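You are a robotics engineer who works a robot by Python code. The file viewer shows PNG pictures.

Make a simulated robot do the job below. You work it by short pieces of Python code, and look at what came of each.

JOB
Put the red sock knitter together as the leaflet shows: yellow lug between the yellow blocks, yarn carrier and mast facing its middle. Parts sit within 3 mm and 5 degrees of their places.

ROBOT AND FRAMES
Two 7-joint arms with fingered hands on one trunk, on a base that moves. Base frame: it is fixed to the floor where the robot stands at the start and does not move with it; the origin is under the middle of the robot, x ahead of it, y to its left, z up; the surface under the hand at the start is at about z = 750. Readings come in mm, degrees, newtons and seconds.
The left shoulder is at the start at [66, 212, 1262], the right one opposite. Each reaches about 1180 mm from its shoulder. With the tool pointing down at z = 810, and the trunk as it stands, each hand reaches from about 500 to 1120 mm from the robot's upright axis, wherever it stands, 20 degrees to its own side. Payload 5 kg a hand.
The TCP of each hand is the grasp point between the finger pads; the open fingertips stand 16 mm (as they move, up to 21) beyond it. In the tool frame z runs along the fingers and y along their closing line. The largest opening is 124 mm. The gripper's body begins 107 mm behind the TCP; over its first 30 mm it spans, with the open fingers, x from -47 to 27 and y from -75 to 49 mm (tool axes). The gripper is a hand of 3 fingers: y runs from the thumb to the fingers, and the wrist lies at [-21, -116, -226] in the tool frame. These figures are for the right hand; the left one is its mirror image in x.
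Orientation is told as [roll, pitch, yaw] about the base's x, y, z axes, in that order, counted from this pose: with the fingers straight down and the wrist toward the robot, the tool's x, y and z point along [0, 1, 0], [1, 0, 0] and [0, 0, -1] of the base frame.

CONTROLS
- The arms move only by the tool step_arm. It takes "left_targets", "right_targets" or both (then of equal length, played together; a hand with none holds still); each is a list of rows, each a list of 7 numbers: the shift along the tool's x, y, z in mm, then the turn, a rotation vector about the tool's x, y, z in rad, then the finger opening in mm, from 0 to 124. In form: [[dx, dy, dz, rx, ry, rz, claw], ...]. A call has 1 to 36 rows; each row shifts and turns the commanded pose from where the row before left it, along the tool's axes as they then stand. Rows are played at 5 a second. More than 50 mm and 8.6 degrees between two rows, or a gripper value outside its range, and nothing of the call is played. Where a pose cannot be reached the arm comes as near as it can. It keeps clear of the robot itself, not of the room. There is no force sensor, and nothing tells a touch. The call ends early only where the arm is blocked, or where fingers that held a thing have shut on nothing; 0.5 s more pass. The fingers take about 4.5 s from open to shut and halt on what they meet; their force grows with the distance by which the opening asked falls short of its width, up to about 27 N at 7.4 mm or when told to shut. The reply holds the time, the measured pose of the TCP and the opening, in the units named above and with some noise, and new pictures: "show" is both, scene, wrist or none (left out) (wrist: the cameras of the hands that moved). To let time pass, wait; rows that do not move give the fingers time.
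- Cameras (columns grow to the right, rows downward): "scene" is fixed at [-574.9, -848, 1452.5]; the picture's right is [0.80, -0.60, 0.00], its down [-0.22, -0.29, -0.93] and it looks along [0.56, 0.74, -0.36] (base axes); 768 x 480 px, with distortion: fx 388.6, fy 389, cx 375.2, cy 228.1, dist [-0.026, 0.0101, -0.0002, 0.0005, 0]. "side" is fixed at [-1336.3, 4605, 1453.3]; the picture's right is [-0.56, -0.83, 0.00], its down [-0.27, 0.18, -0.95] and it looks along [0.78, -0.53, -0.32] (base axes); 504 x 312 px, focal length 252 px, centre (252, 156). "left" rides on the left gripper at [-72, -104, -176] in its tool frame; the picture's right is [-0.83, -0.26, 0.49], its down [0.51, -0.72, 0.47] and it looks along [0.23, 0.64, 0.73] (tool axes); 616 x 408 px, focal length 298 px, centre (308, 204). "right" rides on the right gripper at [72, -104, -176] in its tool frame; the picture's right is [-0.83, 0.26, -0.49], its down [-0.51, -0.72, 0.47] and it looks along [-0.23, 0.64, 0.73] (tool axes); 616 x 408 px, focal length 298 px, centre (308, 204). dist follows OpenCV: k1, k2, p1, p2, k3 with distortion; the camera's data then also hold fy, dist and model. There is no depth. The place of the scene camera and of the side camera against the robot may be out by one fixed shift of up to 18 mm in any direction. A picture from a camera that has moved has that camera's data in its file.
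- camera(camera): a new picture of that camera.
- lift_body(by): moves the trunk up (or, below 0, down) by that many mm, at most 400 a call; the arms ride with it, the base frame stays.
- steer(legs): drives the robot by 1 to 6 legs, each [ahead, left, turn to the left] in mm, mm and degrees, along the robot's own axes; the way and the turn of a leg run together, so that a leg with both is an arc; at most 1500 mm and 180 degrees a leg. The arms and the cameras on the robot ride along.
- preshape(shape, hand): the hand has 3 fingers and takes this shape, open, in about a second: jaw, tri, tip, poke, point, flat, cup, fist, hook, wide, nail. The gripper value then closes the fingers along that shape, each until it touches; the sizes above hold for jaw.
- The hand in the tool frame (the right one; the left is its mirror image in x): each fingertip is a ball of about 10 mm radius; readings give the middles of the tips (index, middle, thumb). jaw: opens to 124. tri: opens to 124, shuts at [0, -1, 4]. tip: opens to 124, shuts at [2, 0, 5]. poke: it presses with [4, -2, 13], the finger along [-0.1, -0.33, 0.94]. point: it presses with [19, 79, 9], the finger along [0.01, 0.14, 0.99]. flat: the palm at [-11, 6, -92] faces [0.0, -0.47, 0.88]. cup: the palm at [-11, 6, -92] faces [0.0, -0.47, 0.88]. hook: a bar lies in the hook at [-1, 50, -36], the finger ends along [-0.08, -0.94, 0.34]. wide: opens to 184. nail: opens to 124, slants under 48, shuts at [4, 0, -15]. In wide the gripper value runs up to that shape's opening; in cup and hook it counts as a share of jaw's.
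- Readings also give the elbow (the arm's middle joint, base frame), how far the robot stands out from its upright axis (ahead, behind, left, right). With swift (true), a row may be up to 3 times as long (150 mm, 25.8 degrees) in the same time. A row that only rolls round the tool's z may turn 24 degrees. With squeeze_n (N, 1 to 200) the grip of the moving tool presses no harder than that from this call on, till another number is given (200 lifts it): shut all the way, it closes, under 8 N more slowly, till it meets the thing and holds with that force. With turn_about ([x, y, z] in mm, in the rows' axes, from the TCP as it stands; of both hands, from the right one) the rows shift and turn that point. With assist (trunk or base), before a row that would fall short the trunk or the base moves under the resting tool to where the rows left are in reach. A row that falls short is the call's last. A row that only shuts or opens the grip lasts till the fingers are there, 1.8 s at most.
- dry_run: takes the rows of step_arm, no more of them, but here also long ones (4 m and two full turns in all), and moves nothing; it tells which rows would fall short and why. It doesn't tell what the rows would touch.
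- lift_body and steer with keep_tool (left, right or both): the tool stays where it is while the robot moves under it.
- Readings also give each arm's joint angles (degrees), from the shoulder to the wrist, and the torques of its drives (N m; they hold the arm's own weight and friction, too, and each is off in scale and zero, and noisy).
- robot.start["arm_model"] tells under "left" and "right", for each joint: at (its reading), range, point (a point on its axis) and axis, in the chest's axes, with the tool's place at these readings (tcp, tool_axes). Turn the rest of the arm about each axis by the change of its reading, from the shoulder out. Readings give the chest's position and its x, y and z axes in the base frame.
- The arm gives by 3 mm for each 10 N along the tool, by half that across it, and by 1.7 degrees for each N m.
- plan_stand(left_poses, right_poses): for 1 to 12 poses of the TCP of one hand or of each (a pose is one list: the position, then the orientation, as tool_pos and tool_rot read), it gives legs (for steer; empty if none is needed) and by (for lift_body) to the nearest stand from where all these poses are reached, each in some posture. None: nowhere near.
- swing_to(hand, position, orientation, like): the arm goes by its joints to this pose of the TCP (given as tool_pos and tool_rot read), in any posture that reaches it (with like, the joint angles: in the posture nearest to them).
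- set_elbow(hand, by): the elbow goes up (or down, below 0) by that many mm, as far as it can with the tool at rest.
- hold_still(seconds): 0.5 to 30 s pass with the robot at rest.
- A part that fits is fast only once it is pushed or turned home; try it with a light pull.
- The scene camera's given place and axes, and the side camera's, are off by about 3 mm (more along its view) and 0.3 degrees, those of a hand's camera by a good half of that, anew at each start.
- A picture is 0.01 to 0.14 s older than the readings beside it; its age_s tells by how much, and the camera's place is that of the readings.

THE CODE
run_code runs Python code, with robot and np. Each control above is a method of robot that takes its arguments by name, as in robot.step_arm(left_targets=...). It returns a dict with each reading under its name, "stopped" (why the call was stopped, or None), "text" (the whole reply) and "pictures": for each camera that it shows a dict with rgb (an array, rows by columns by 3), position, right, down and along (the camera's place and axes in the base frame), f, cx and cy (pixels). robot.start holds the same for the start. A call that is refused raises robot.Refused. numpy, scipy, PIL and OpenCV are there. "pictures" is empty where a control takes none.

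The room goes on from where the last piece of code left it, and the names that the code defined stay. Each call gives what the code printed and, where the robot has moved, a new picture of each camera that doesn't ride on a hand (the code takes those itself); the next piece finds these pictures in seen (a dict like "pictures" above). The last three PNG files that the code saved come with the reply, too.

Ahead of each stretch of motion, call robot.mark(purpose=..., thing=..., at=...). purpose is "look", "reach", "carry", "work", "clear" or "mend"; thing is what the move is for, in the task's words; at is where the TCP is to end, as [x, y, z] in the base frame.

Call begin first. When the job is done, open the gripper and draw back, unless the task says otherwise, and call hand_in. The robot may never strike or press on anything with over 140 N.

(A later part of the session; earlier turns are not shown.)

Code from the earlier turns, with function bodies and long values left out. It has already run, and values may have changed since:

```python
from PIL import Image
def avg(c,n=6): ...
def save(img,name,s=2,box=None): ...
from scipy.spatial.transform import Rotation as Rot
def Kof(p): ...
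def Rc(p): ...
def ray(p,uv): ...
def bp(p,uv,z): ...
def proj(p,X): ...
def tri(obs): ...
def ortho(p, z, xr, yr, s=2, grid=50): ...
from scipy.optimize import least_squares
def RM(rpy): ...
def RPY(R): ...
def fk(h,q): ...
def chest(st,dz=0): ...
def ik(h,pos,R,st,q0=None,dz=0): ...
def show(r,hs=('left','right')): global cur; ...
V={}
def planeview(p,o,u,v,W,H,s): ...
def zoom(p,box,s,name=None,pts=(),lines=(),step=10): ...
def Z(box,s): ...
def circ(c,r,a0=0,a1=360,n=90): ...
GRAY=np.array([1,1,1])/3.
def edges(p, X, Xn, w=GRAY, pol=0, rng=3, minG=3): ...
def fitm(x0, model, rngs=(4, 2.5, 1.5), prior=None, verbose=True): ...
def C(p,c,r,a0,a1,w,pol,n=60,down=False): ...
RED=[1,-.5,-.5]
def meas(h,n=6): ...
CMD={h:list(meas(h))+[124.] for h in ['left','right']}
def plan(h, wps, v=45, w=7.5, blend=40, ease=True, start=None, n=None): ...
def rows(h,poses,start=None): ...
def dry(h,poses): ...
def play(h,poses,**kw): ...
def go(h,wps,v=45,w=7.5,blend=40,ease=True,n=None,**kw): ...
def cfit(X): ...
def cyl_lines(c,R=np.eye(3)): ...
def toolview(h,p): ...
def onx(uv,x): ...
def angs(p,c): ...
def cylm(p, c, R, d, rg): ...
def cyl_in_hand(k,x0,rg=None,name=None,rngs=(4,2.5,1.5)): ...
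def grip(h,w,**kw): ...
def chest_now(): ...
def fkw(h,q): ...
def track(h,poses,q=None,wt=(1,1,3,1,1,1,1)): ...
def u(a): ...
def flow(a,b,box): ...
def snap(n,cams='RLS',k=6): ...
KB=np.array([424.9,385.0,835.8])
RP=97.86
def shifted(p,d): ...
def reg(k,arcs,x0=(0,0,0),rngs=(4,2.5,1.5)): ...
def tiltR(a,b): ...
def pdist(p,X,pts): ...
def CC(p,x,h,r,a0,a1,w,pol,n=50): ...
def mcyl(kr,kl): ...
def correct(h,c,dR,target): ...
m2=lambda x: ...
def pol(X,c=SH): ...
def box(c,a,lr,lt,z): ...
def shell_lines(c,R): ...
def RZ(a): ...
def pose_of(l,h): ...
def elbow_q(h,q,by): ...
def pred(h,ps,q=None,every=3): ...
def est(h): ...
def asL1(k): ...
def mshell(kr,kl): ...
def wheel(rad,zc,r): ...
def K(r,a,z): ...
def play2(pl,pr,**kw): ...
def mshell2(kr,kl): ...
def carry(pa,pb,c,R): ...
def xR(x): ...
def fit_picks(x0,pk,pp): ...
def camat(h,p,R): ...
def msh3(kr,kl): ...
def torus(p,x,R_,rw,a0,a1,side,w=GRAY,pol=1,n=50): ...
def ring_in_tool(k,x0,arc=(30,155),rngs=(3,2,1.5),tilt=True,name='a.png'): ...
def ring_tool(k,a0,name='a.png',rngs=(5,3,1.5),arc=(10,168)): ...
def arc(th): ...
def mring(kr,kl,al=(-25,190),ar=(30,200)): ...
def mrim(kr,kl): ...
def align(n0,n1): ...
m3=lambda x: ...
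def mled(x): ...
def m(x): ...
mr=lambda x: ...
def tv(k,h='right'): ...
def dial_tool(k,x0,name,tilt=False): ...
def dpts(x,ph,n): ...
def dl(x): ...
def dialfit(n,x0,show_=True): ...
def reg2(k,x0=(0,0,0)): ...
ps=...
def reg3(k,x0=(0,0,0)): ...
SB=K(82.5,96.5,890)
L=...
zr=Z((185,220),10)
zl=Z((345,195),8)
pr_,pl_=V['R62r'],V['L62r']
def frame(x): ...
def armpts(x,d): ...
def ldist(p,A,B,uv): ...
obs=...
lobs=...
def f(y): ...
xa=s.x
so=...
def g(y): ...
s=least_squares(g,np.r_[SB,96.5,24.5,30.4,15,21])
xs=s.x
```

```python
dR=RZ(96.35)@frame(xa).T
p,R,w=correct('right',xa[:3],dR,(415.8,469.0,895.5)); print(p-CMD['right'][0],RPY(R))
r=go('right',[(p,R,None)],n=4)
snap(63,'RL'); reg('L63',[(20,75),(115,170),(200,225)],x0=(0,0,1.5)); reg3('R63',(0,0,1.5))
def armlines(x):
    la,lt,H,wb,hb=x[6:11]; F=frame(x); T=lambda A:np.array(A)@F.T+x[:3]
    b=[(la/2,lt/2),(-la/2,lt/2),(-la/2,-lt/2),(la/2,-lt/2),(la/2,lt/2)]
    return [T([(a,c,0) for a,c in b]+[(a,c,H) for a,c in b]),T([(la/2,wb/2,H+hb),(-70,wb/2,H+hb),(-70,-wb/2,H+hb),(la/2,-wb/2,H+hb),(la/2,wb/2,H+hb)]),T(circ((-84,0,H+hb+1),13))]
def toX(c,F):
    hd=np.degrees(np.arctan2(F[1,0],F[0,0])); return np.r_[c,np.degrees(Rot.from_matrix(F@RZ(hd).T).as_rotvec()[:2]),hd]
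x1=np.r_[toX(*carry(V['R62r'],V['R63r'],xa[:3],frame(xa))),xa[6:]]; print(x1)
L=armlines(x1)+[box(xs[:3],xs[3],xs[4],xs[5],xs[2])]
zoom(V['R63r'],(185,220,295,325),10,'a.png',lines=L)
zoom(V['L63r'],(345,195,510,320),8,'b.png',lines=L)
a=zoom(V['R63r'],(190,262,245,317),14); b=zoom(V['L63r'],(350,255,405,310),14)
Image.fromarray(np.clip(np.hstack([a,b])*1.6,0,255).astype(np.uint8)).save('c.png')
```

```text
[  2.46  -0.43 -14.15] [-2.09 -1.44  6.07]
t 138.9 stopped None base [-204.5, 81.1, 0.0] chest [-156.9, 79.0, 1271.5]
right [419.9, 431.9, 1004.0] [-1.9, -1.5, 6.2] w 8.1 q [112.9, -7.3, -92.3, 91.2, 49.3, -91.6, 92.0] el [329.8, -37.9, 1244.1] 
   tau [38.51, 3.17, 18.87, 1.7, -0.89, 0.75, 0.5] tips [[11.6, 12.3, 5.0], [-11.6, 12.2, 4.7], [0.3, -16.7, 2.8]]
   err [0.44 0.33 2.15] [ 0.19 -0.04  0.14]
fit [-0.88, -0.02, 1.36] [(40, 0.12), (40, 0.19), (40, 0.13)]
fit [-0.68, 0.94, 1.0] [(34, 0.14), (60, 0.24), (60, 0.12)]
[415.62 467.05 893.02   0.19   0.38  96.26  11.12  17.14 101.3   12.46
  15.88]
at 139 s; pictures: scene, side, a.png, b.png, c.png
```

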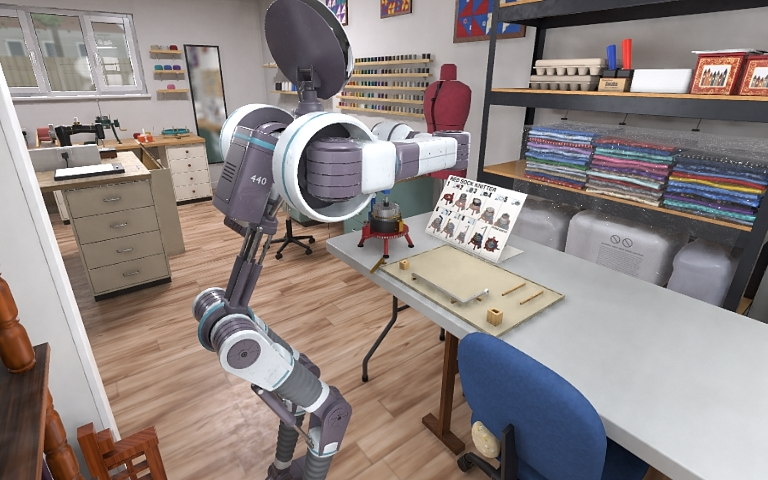

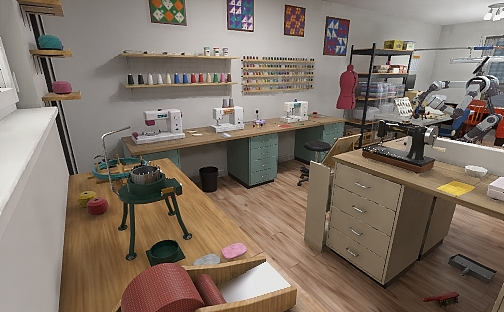

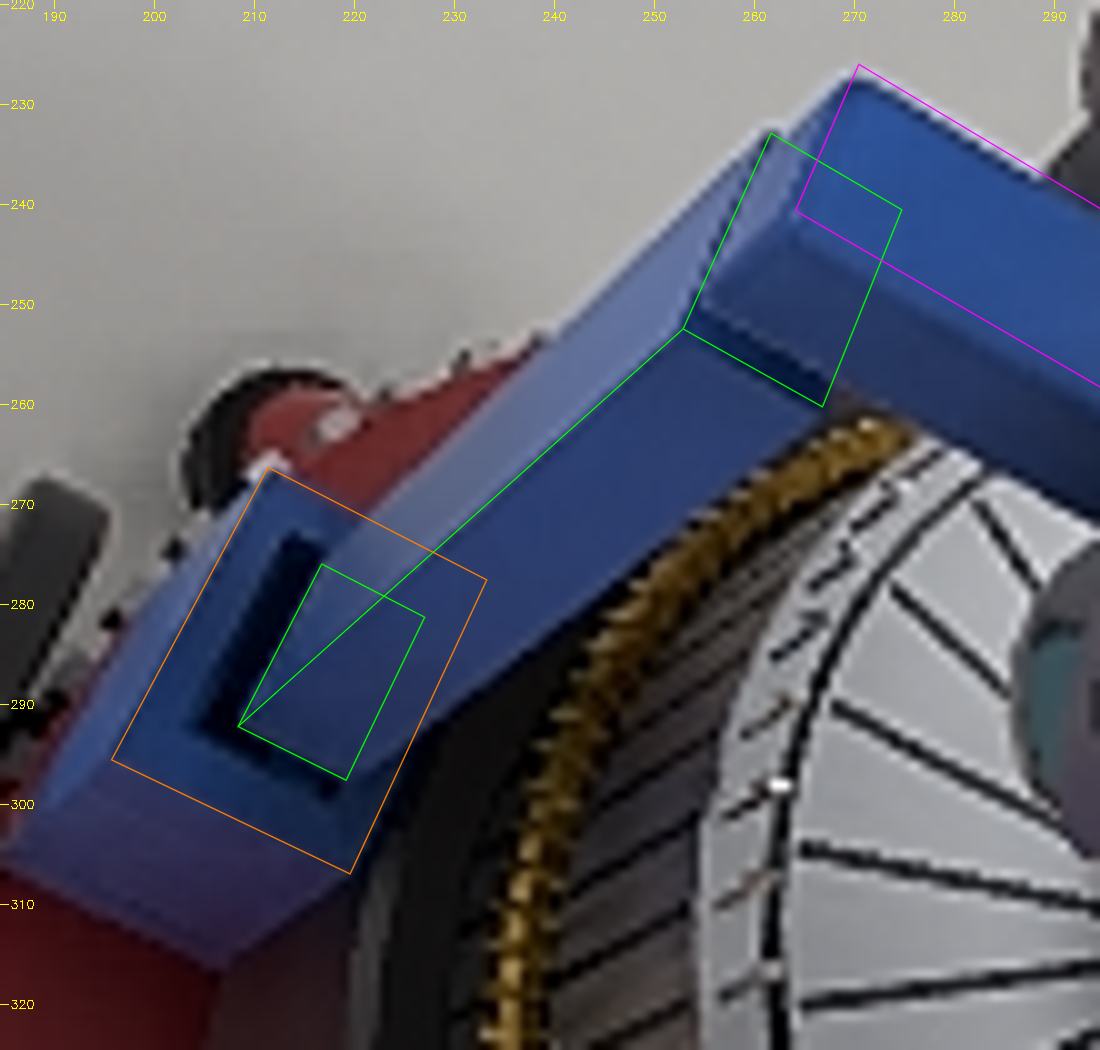

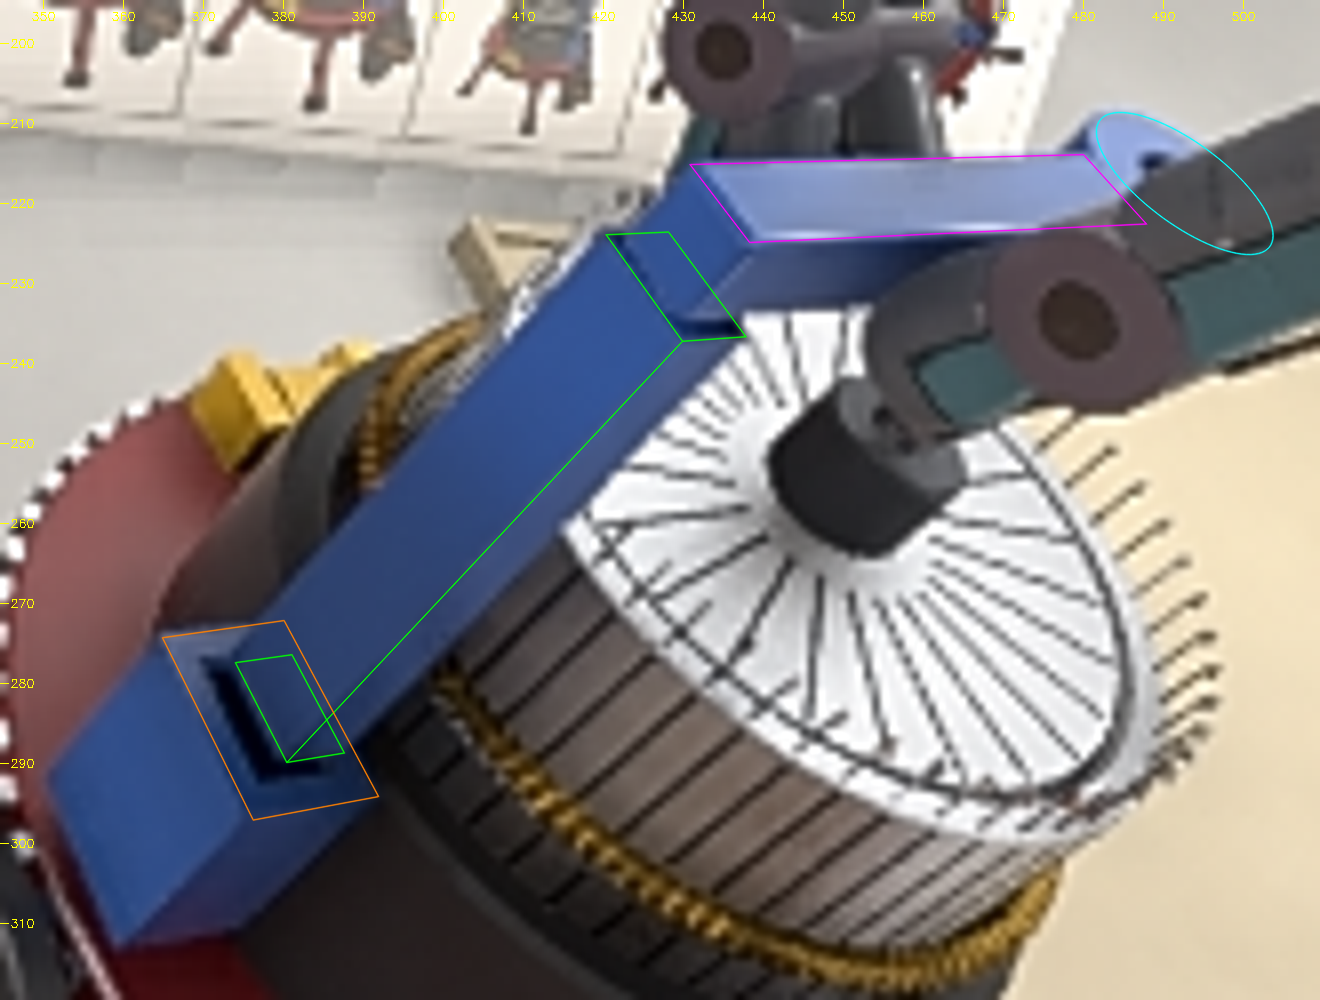

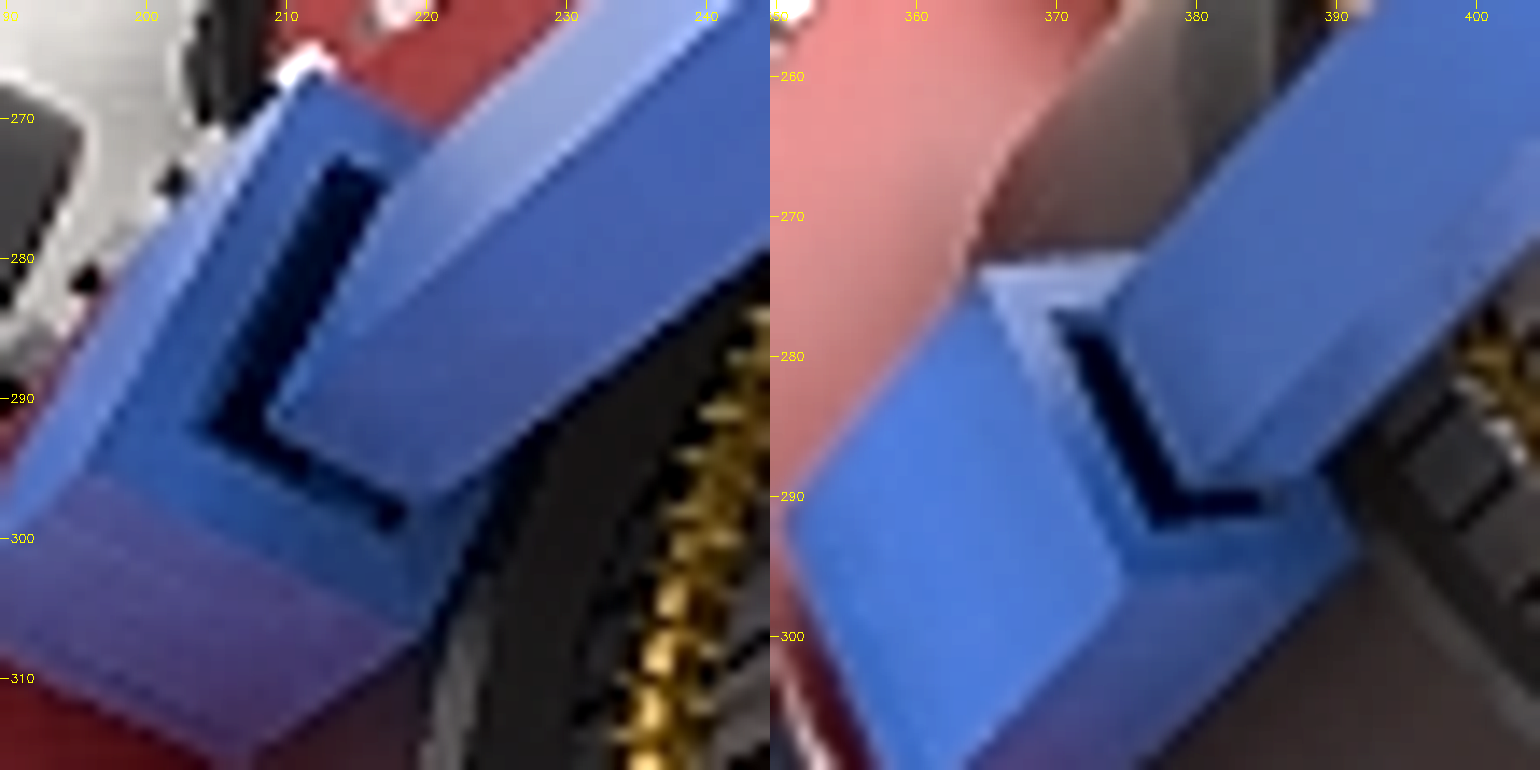

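```python
p=CMD['right'][0]; R=CMD['right'][1]
r=play('right',[(p+[0,2.0,0.3],R,0.),(p+[0,2.2,-1],R,0.),(p+[0,2.0,-4],R,0.),(p+[0,1.8,-8],R,0.),(p+[0,1.8,-11.5],R,0.)])
def look_arm(n):
    snap(n,'RL'); kr,kl='R%d'%n,'L%d'%n; reg(kl,[(20,75),(115,170),(200,225)],x0=(0,0,1.5)); reg3(kr,(0,0,1.5))
    x1=np.r_[toX(*carry(V['R62r'],V[kr+'r'],xa[:3],frame(xa))),xa[6:]]; print(x1[:6],'eye',x1[:3]+frame(x1)@[-84,0,99])
    L=armlines(x1)+[box(xs[:3],xs[3],xs[4],xs[5],xs[2])]
    zoom(V[kr+'r'],(185,200,345,325),7,'a.png',lines=L)
    zoom(V[kl+'r'],(345,195,510,320),8,'b.png',lines=L+[circ((424.9,385.8,977.3),5)])
    a=zoom(V[kr+'r'],(190,252,255,317),12); b=zoom(V[kl+'r'],(345,250,410,315),12)
    Image.fromarray(np.clip(np.hstack([a,b])*1.6,0,255).astype(np.uint8)).save('c.png'); return x1
x1=look_arm(64)
```

```text
t 140.4 stopped None base [-204.5, 81.1, 0.0] chest [-156.9, 78.9, 1271.5]
right [418.8, 434.8, 992.1] [-1.8, -1.6, 6.2] w 8.1 q [112.0, -7.6, -92.9, 90.9, 48.4, -91.1, 92.2] el [331.5, -32.7, 1236.6] 
   tau [36.58, 1.89, 19.71, 0.67, -0.6, 0.58, 0.79] tips [[11.6, 12.3, 5.0], [-11.6, 12.2, 4.7], [0.3, -16.7, 2.8]]
   err [-0.66  1.43  1.75] [ 0.3  -0.13  0.14]
fit [-0.99, 0.11, 1.53] [(40, 0.13), (39, 0.14), (40, 0.13)]
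fit [-0.52, 1.07, 2.28] [(30, 0.21), (59, 0.28), (58, 0.13)]
[415.27 469.66 881.38   0.33   0.21  96.42] eye [425.02 385.61 979.86]
at 140 s; pictures: scene, side, a.png, b.png, c.png
```

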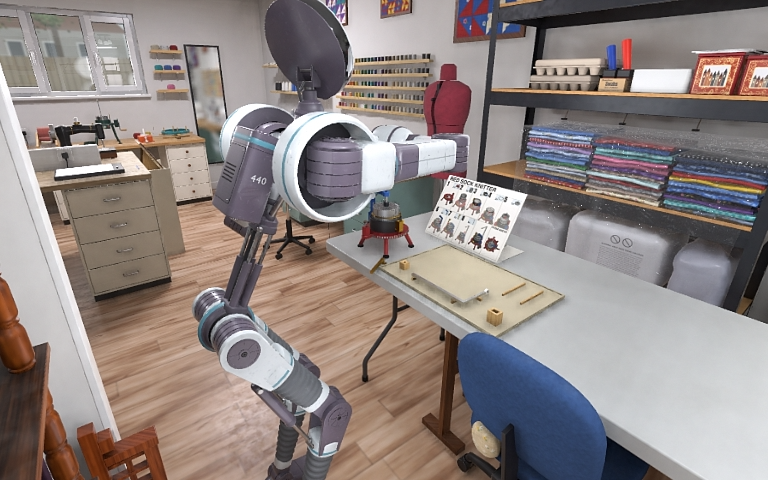

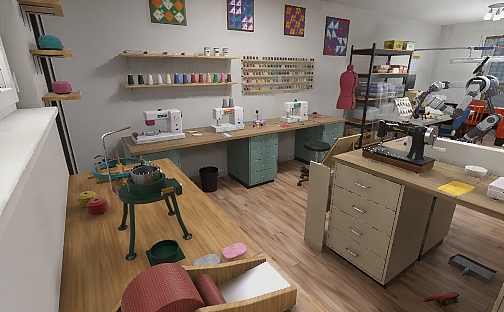

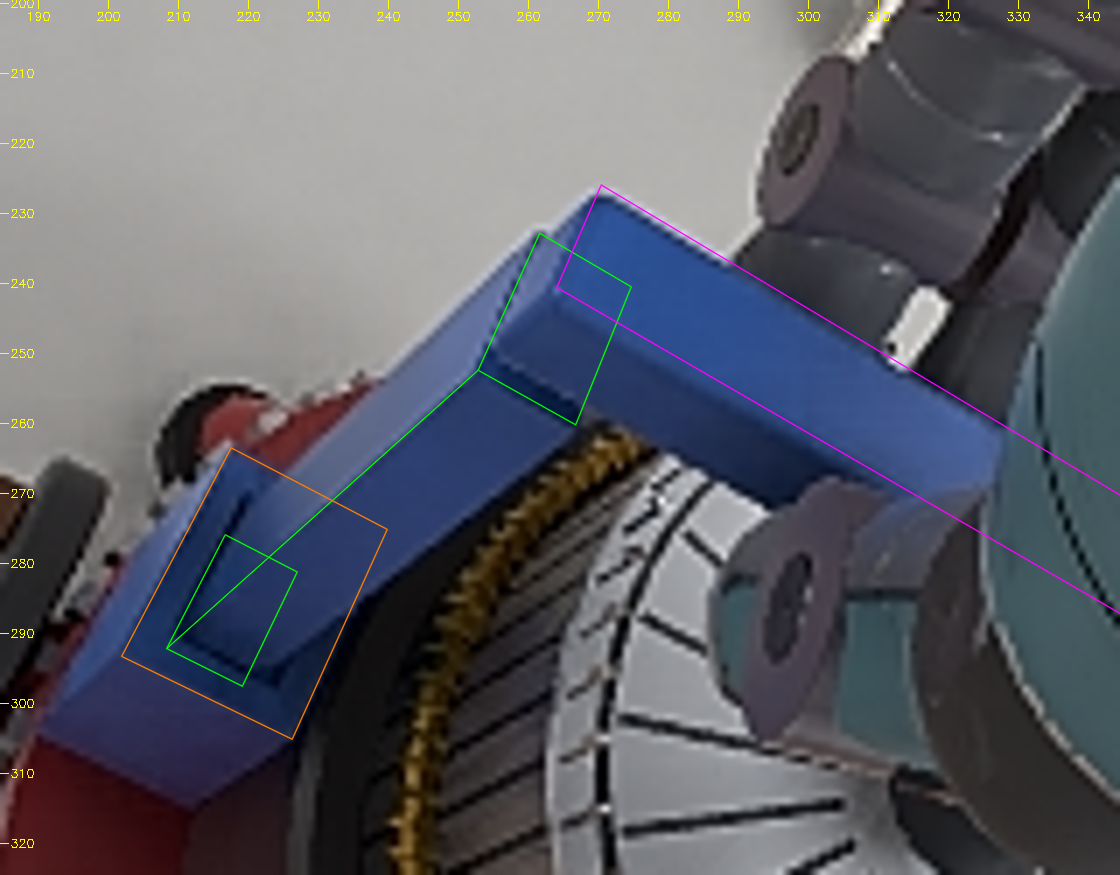

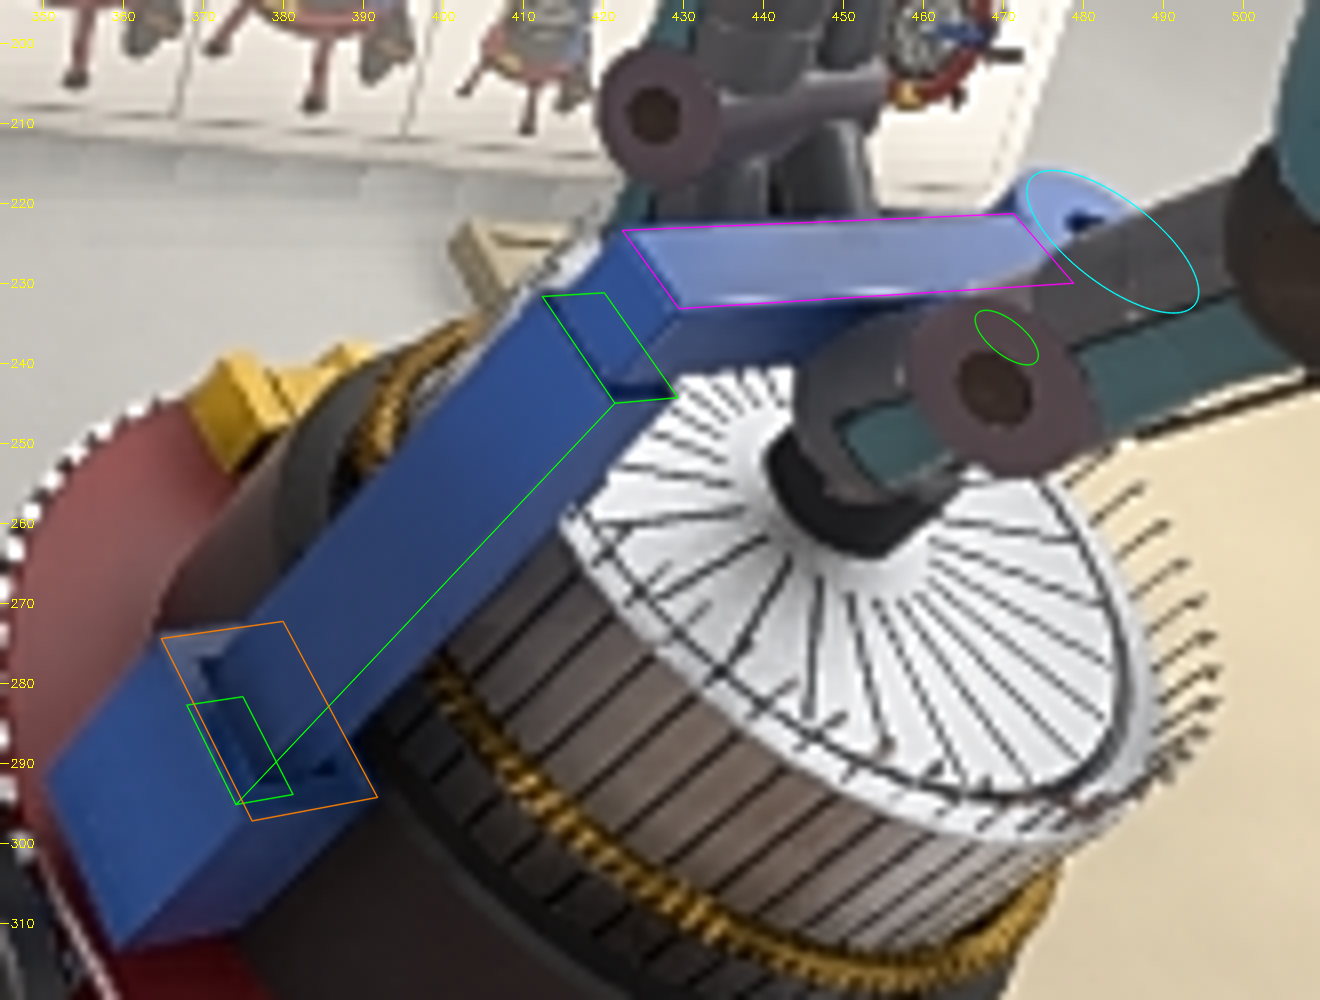

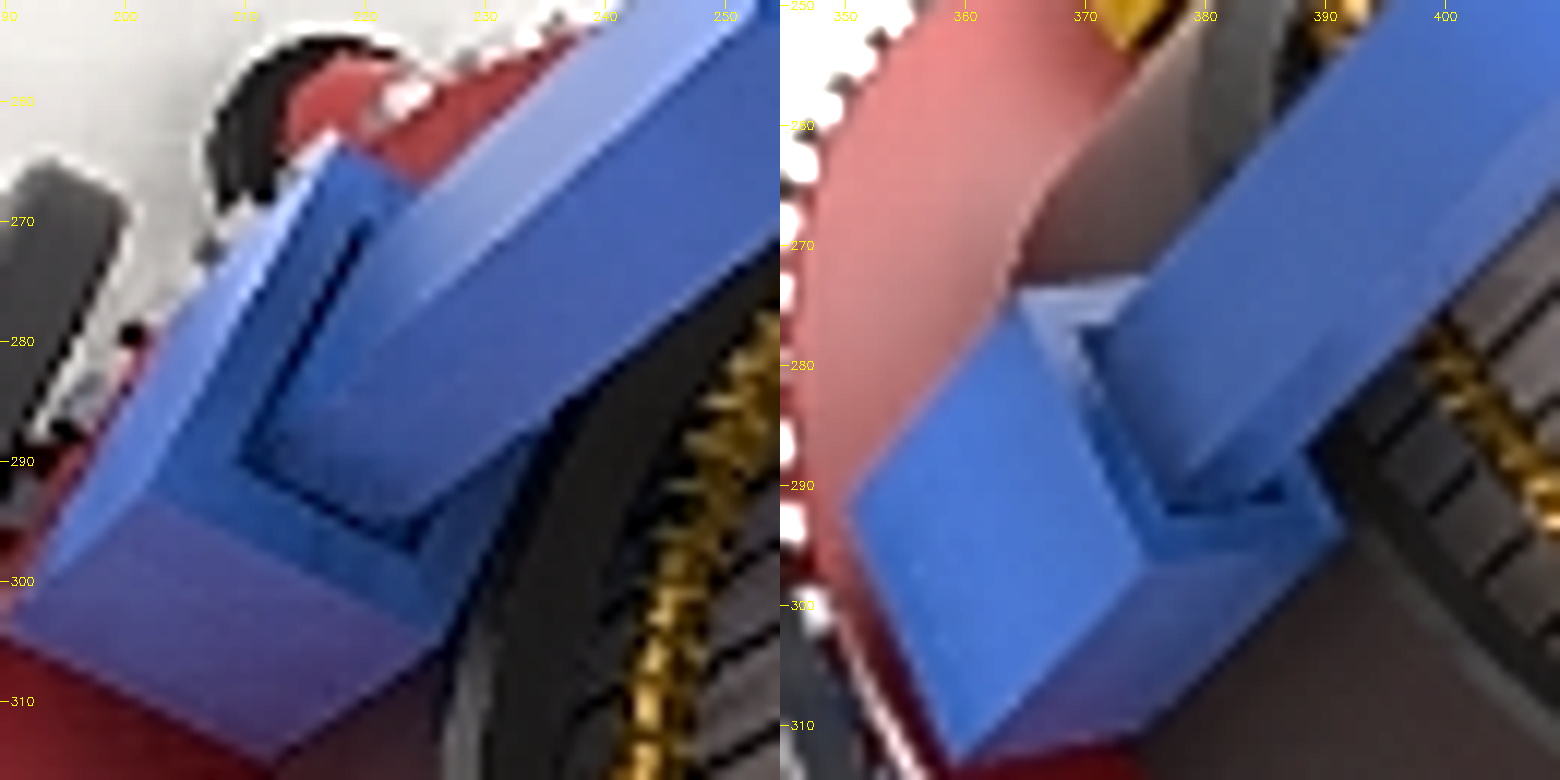

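```python
p=CMD['right'][0].copy()
r=go('right',[(p+[0.1,-0.2,-10],None,None)],v=3.4,ease=False)
e=r['right_tool_pos'][2]-CMD['right'][0][2]
if e<4.2:
    r=go('right',[(p+[0.1,-0.3,-27],None,None)],v=4.5,ease=False)
x1=look_arm(65)
```

```text
t 141.4 stopped None base [-204.5, 81.1, 0.0] chest [-157.2, 78.7, 1271.5]
right [419.9, 435.6, 980.4] [-2.0, -1.5, 6.2] w 8.0 q [111.2, -7.7, -93.4, 90.4, 47.7, -90.7, 92.3] el [329.0, -34.3, 1229.1] 
   tau [36.77, 2.75, 20.09, 0.32, -1.31, 0.99, 0.63] tips [[11.6, 12.3, 5.0], [-11.6, 12.2, 4.7], [0.3, -16.7, 2.8]]
   err [0.34 2.43 0.05] [ 0.1  -0.05  0.13]
t 142.6 stopped None base [-204.5, 81.1, 0.0] chest [-156.0, 78.9, 1272.8]
right [420.6, 435.8, 966.3] [-1.8, -1.5, 6.2] w 8.0 q [107.5, -7.6, -91.9, 90.2, 44.1, -92.0, 90.8] el [324.6, -33.8, 1201.6] 
   tau [35.63, 0.38, 19.13, 2.29, -0.7, 0.57, 0.83] tips [[11.6, 12.3, 5.0], [-11.6, 12.2, 4.7], [0.3, -16.7, 2.8]]
   err [1.04 2.73 2.95] [ 0.29 -0.03  0.14]
fit [-0.7, 0.08, 1.09] [(40, 0.13), (40, 0.13), (40, 0.13)]
fit [-1.14, 0.02, 3.51] [(32, 0.32), (55, 0.26), (56, 0.23)]
[416.05 469.46 856.56   0.28   0.37  96.33] eye [425.96 385.49 955.09]
at 143 s; pictures: scene, side, a.png, b.png, c.png
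```

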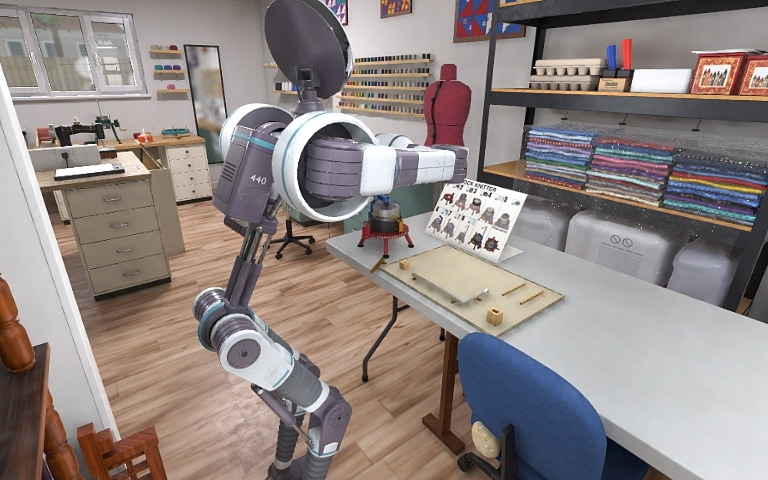

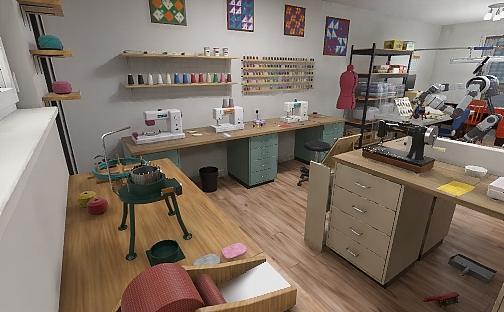

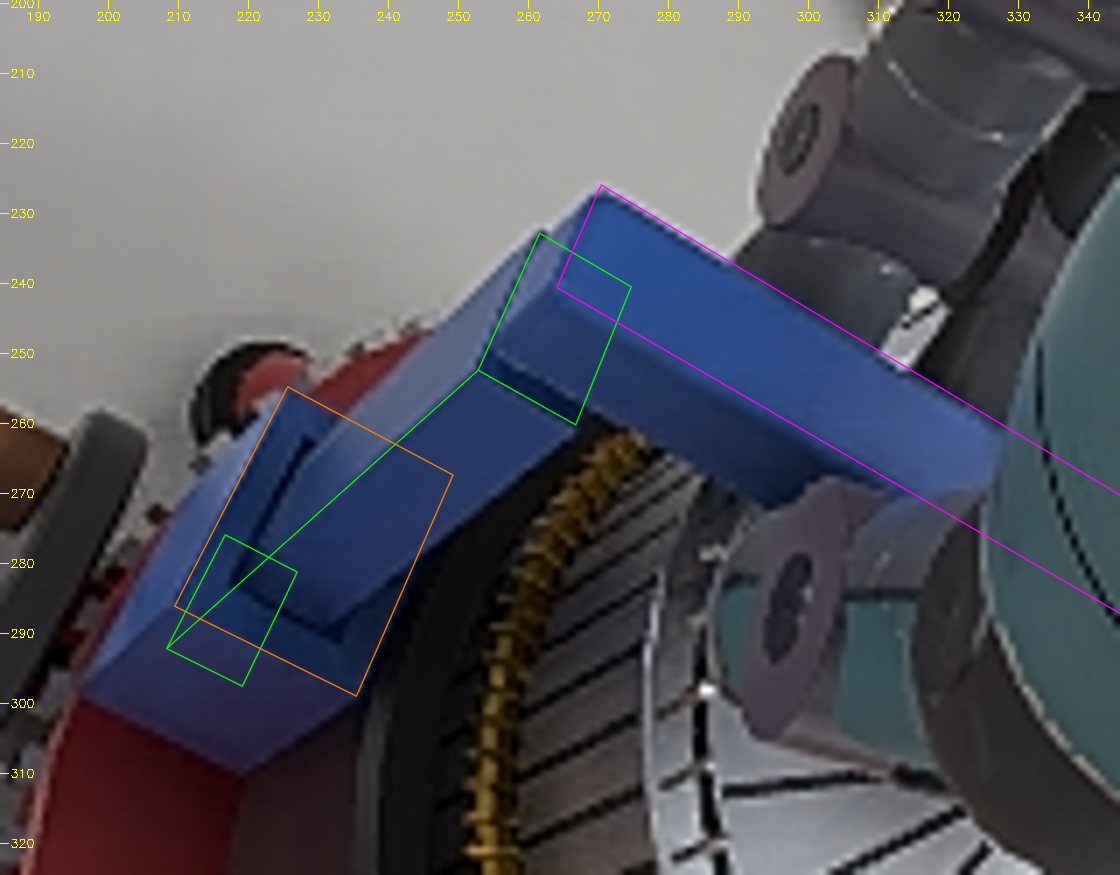

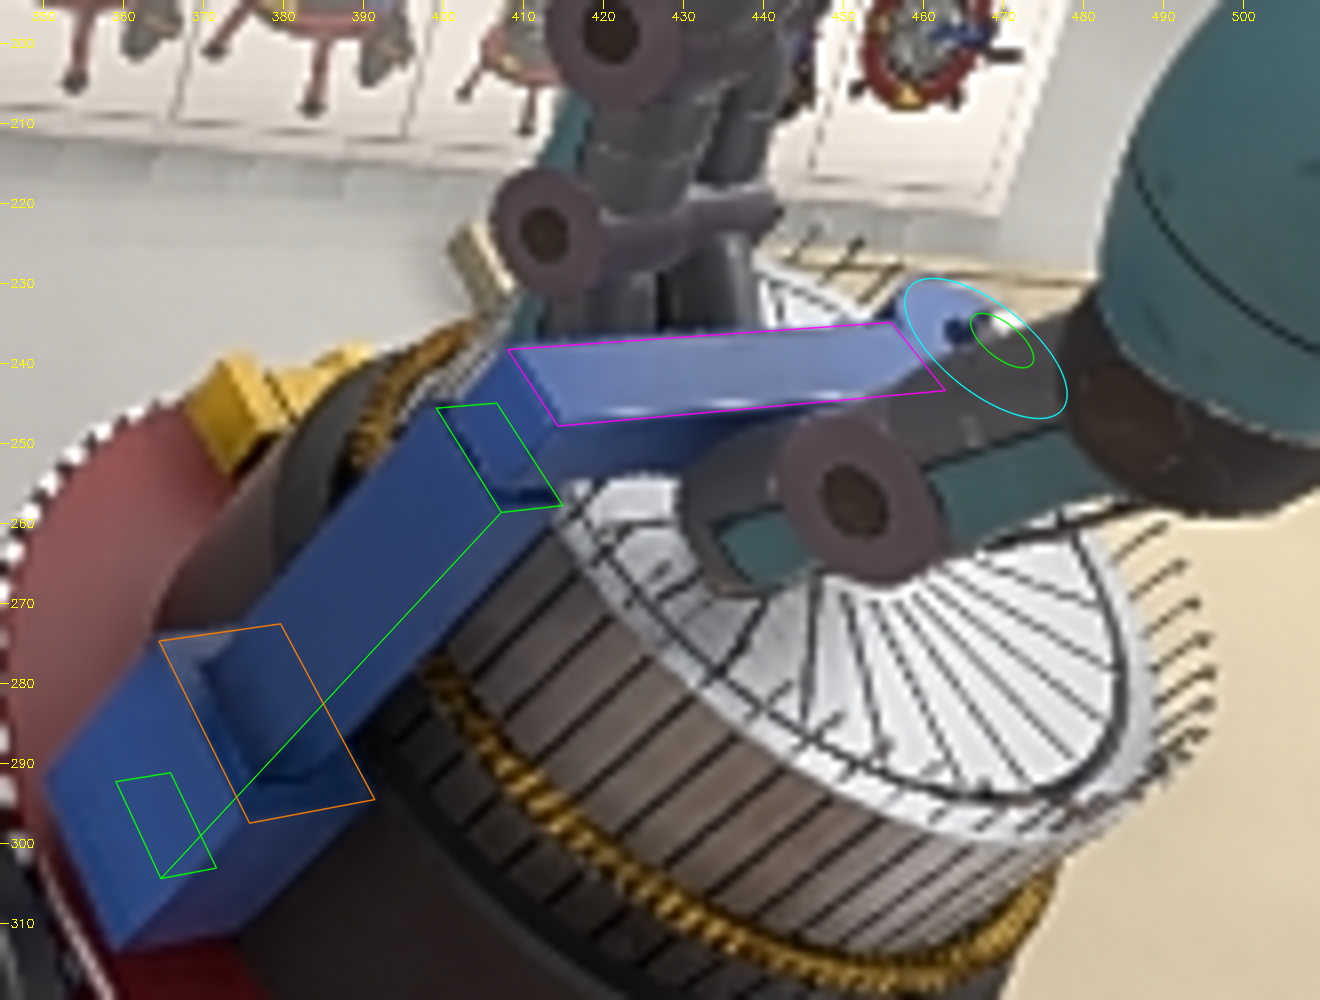

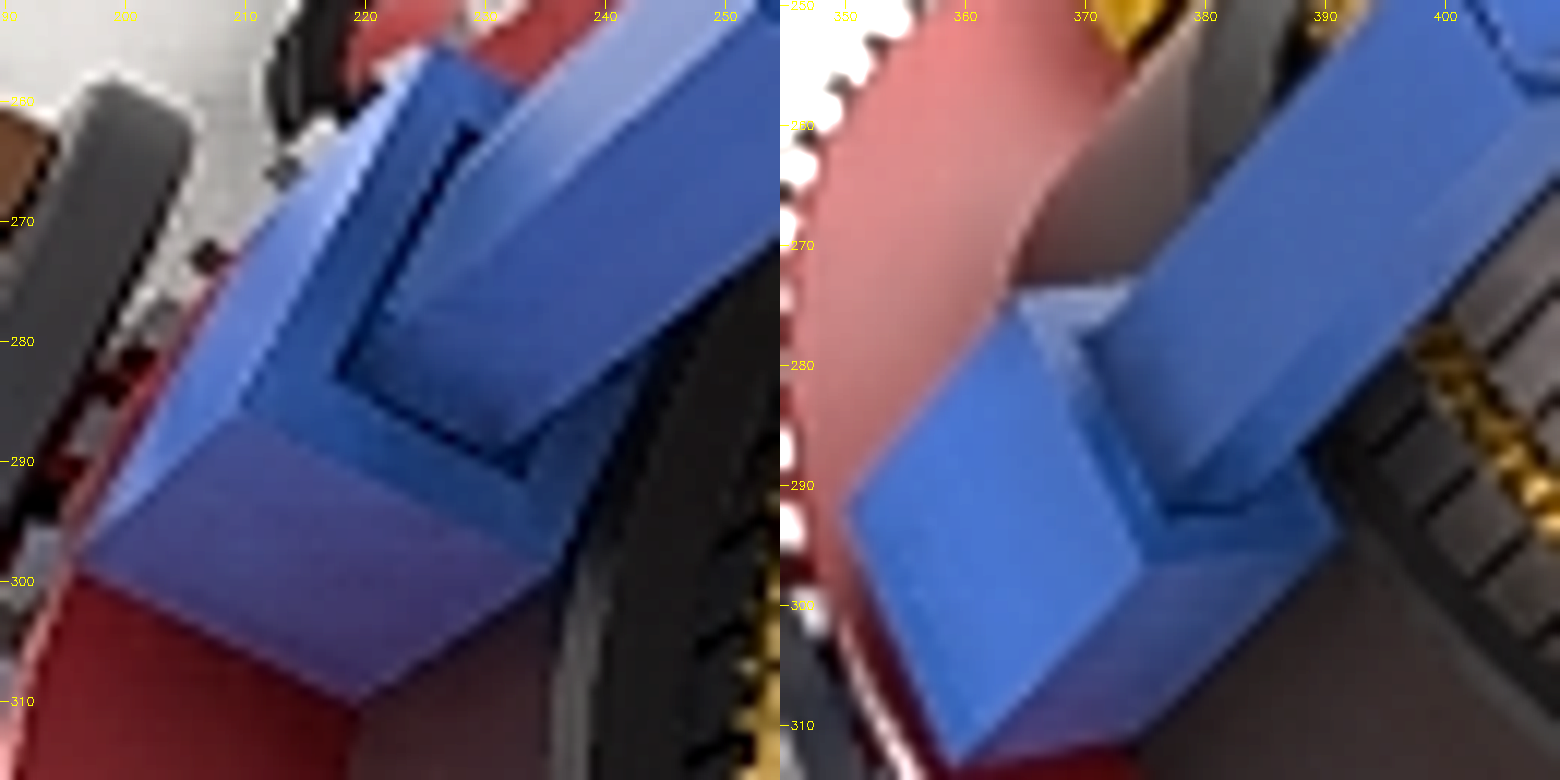

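```python
robot.mark(purpose='work',thing='ribber arm',at=[419,433,960])
p=CMD['right'][0].copy()
r=go('right',[(p+[-0.3,-0.2,-7],None,None)],v=3.5,ease=False)
x1=look_arm(66)
```

```text
t 143.5 stopped None base [-204.5, 81.1, 0.0] chest [-158.9, 77.9, 1272.7]
right [420.4, 434.5, 967.4] [-1.6, -1.5, 6.2] w 8.5 q [107.2, -7.5, -91.8, 90.1, 43.9, -91.7, 90.7] el [324.5, -33.5, 1197.6] 
   tau [24.64, 0.34, 10.23, 1.37, 1.55, 0.51, 0.06] tips [[11.8, 13.0, 5.2], [-11.6, 12.2, 4.7], [-0.3, -16.2, 3.0]]
   err [ 1.14  1.63 11.05] [ 0.49 -0.01  0.14]
fit [-1.09, -1.14, 1.46] [(40, 0.13), (40, 0.24), (40, 0.12)]
fit [-0.67, 0.22, 2.92] [(30, 0.31), (55, 0.26), (56, 0.16)]
[415.24 469.93 856.71   0.57   0.32  96.31] eye [425.02 385.47 954.82]
at 144 s; pictures: scene, side, a.png, b.png, c.png
```

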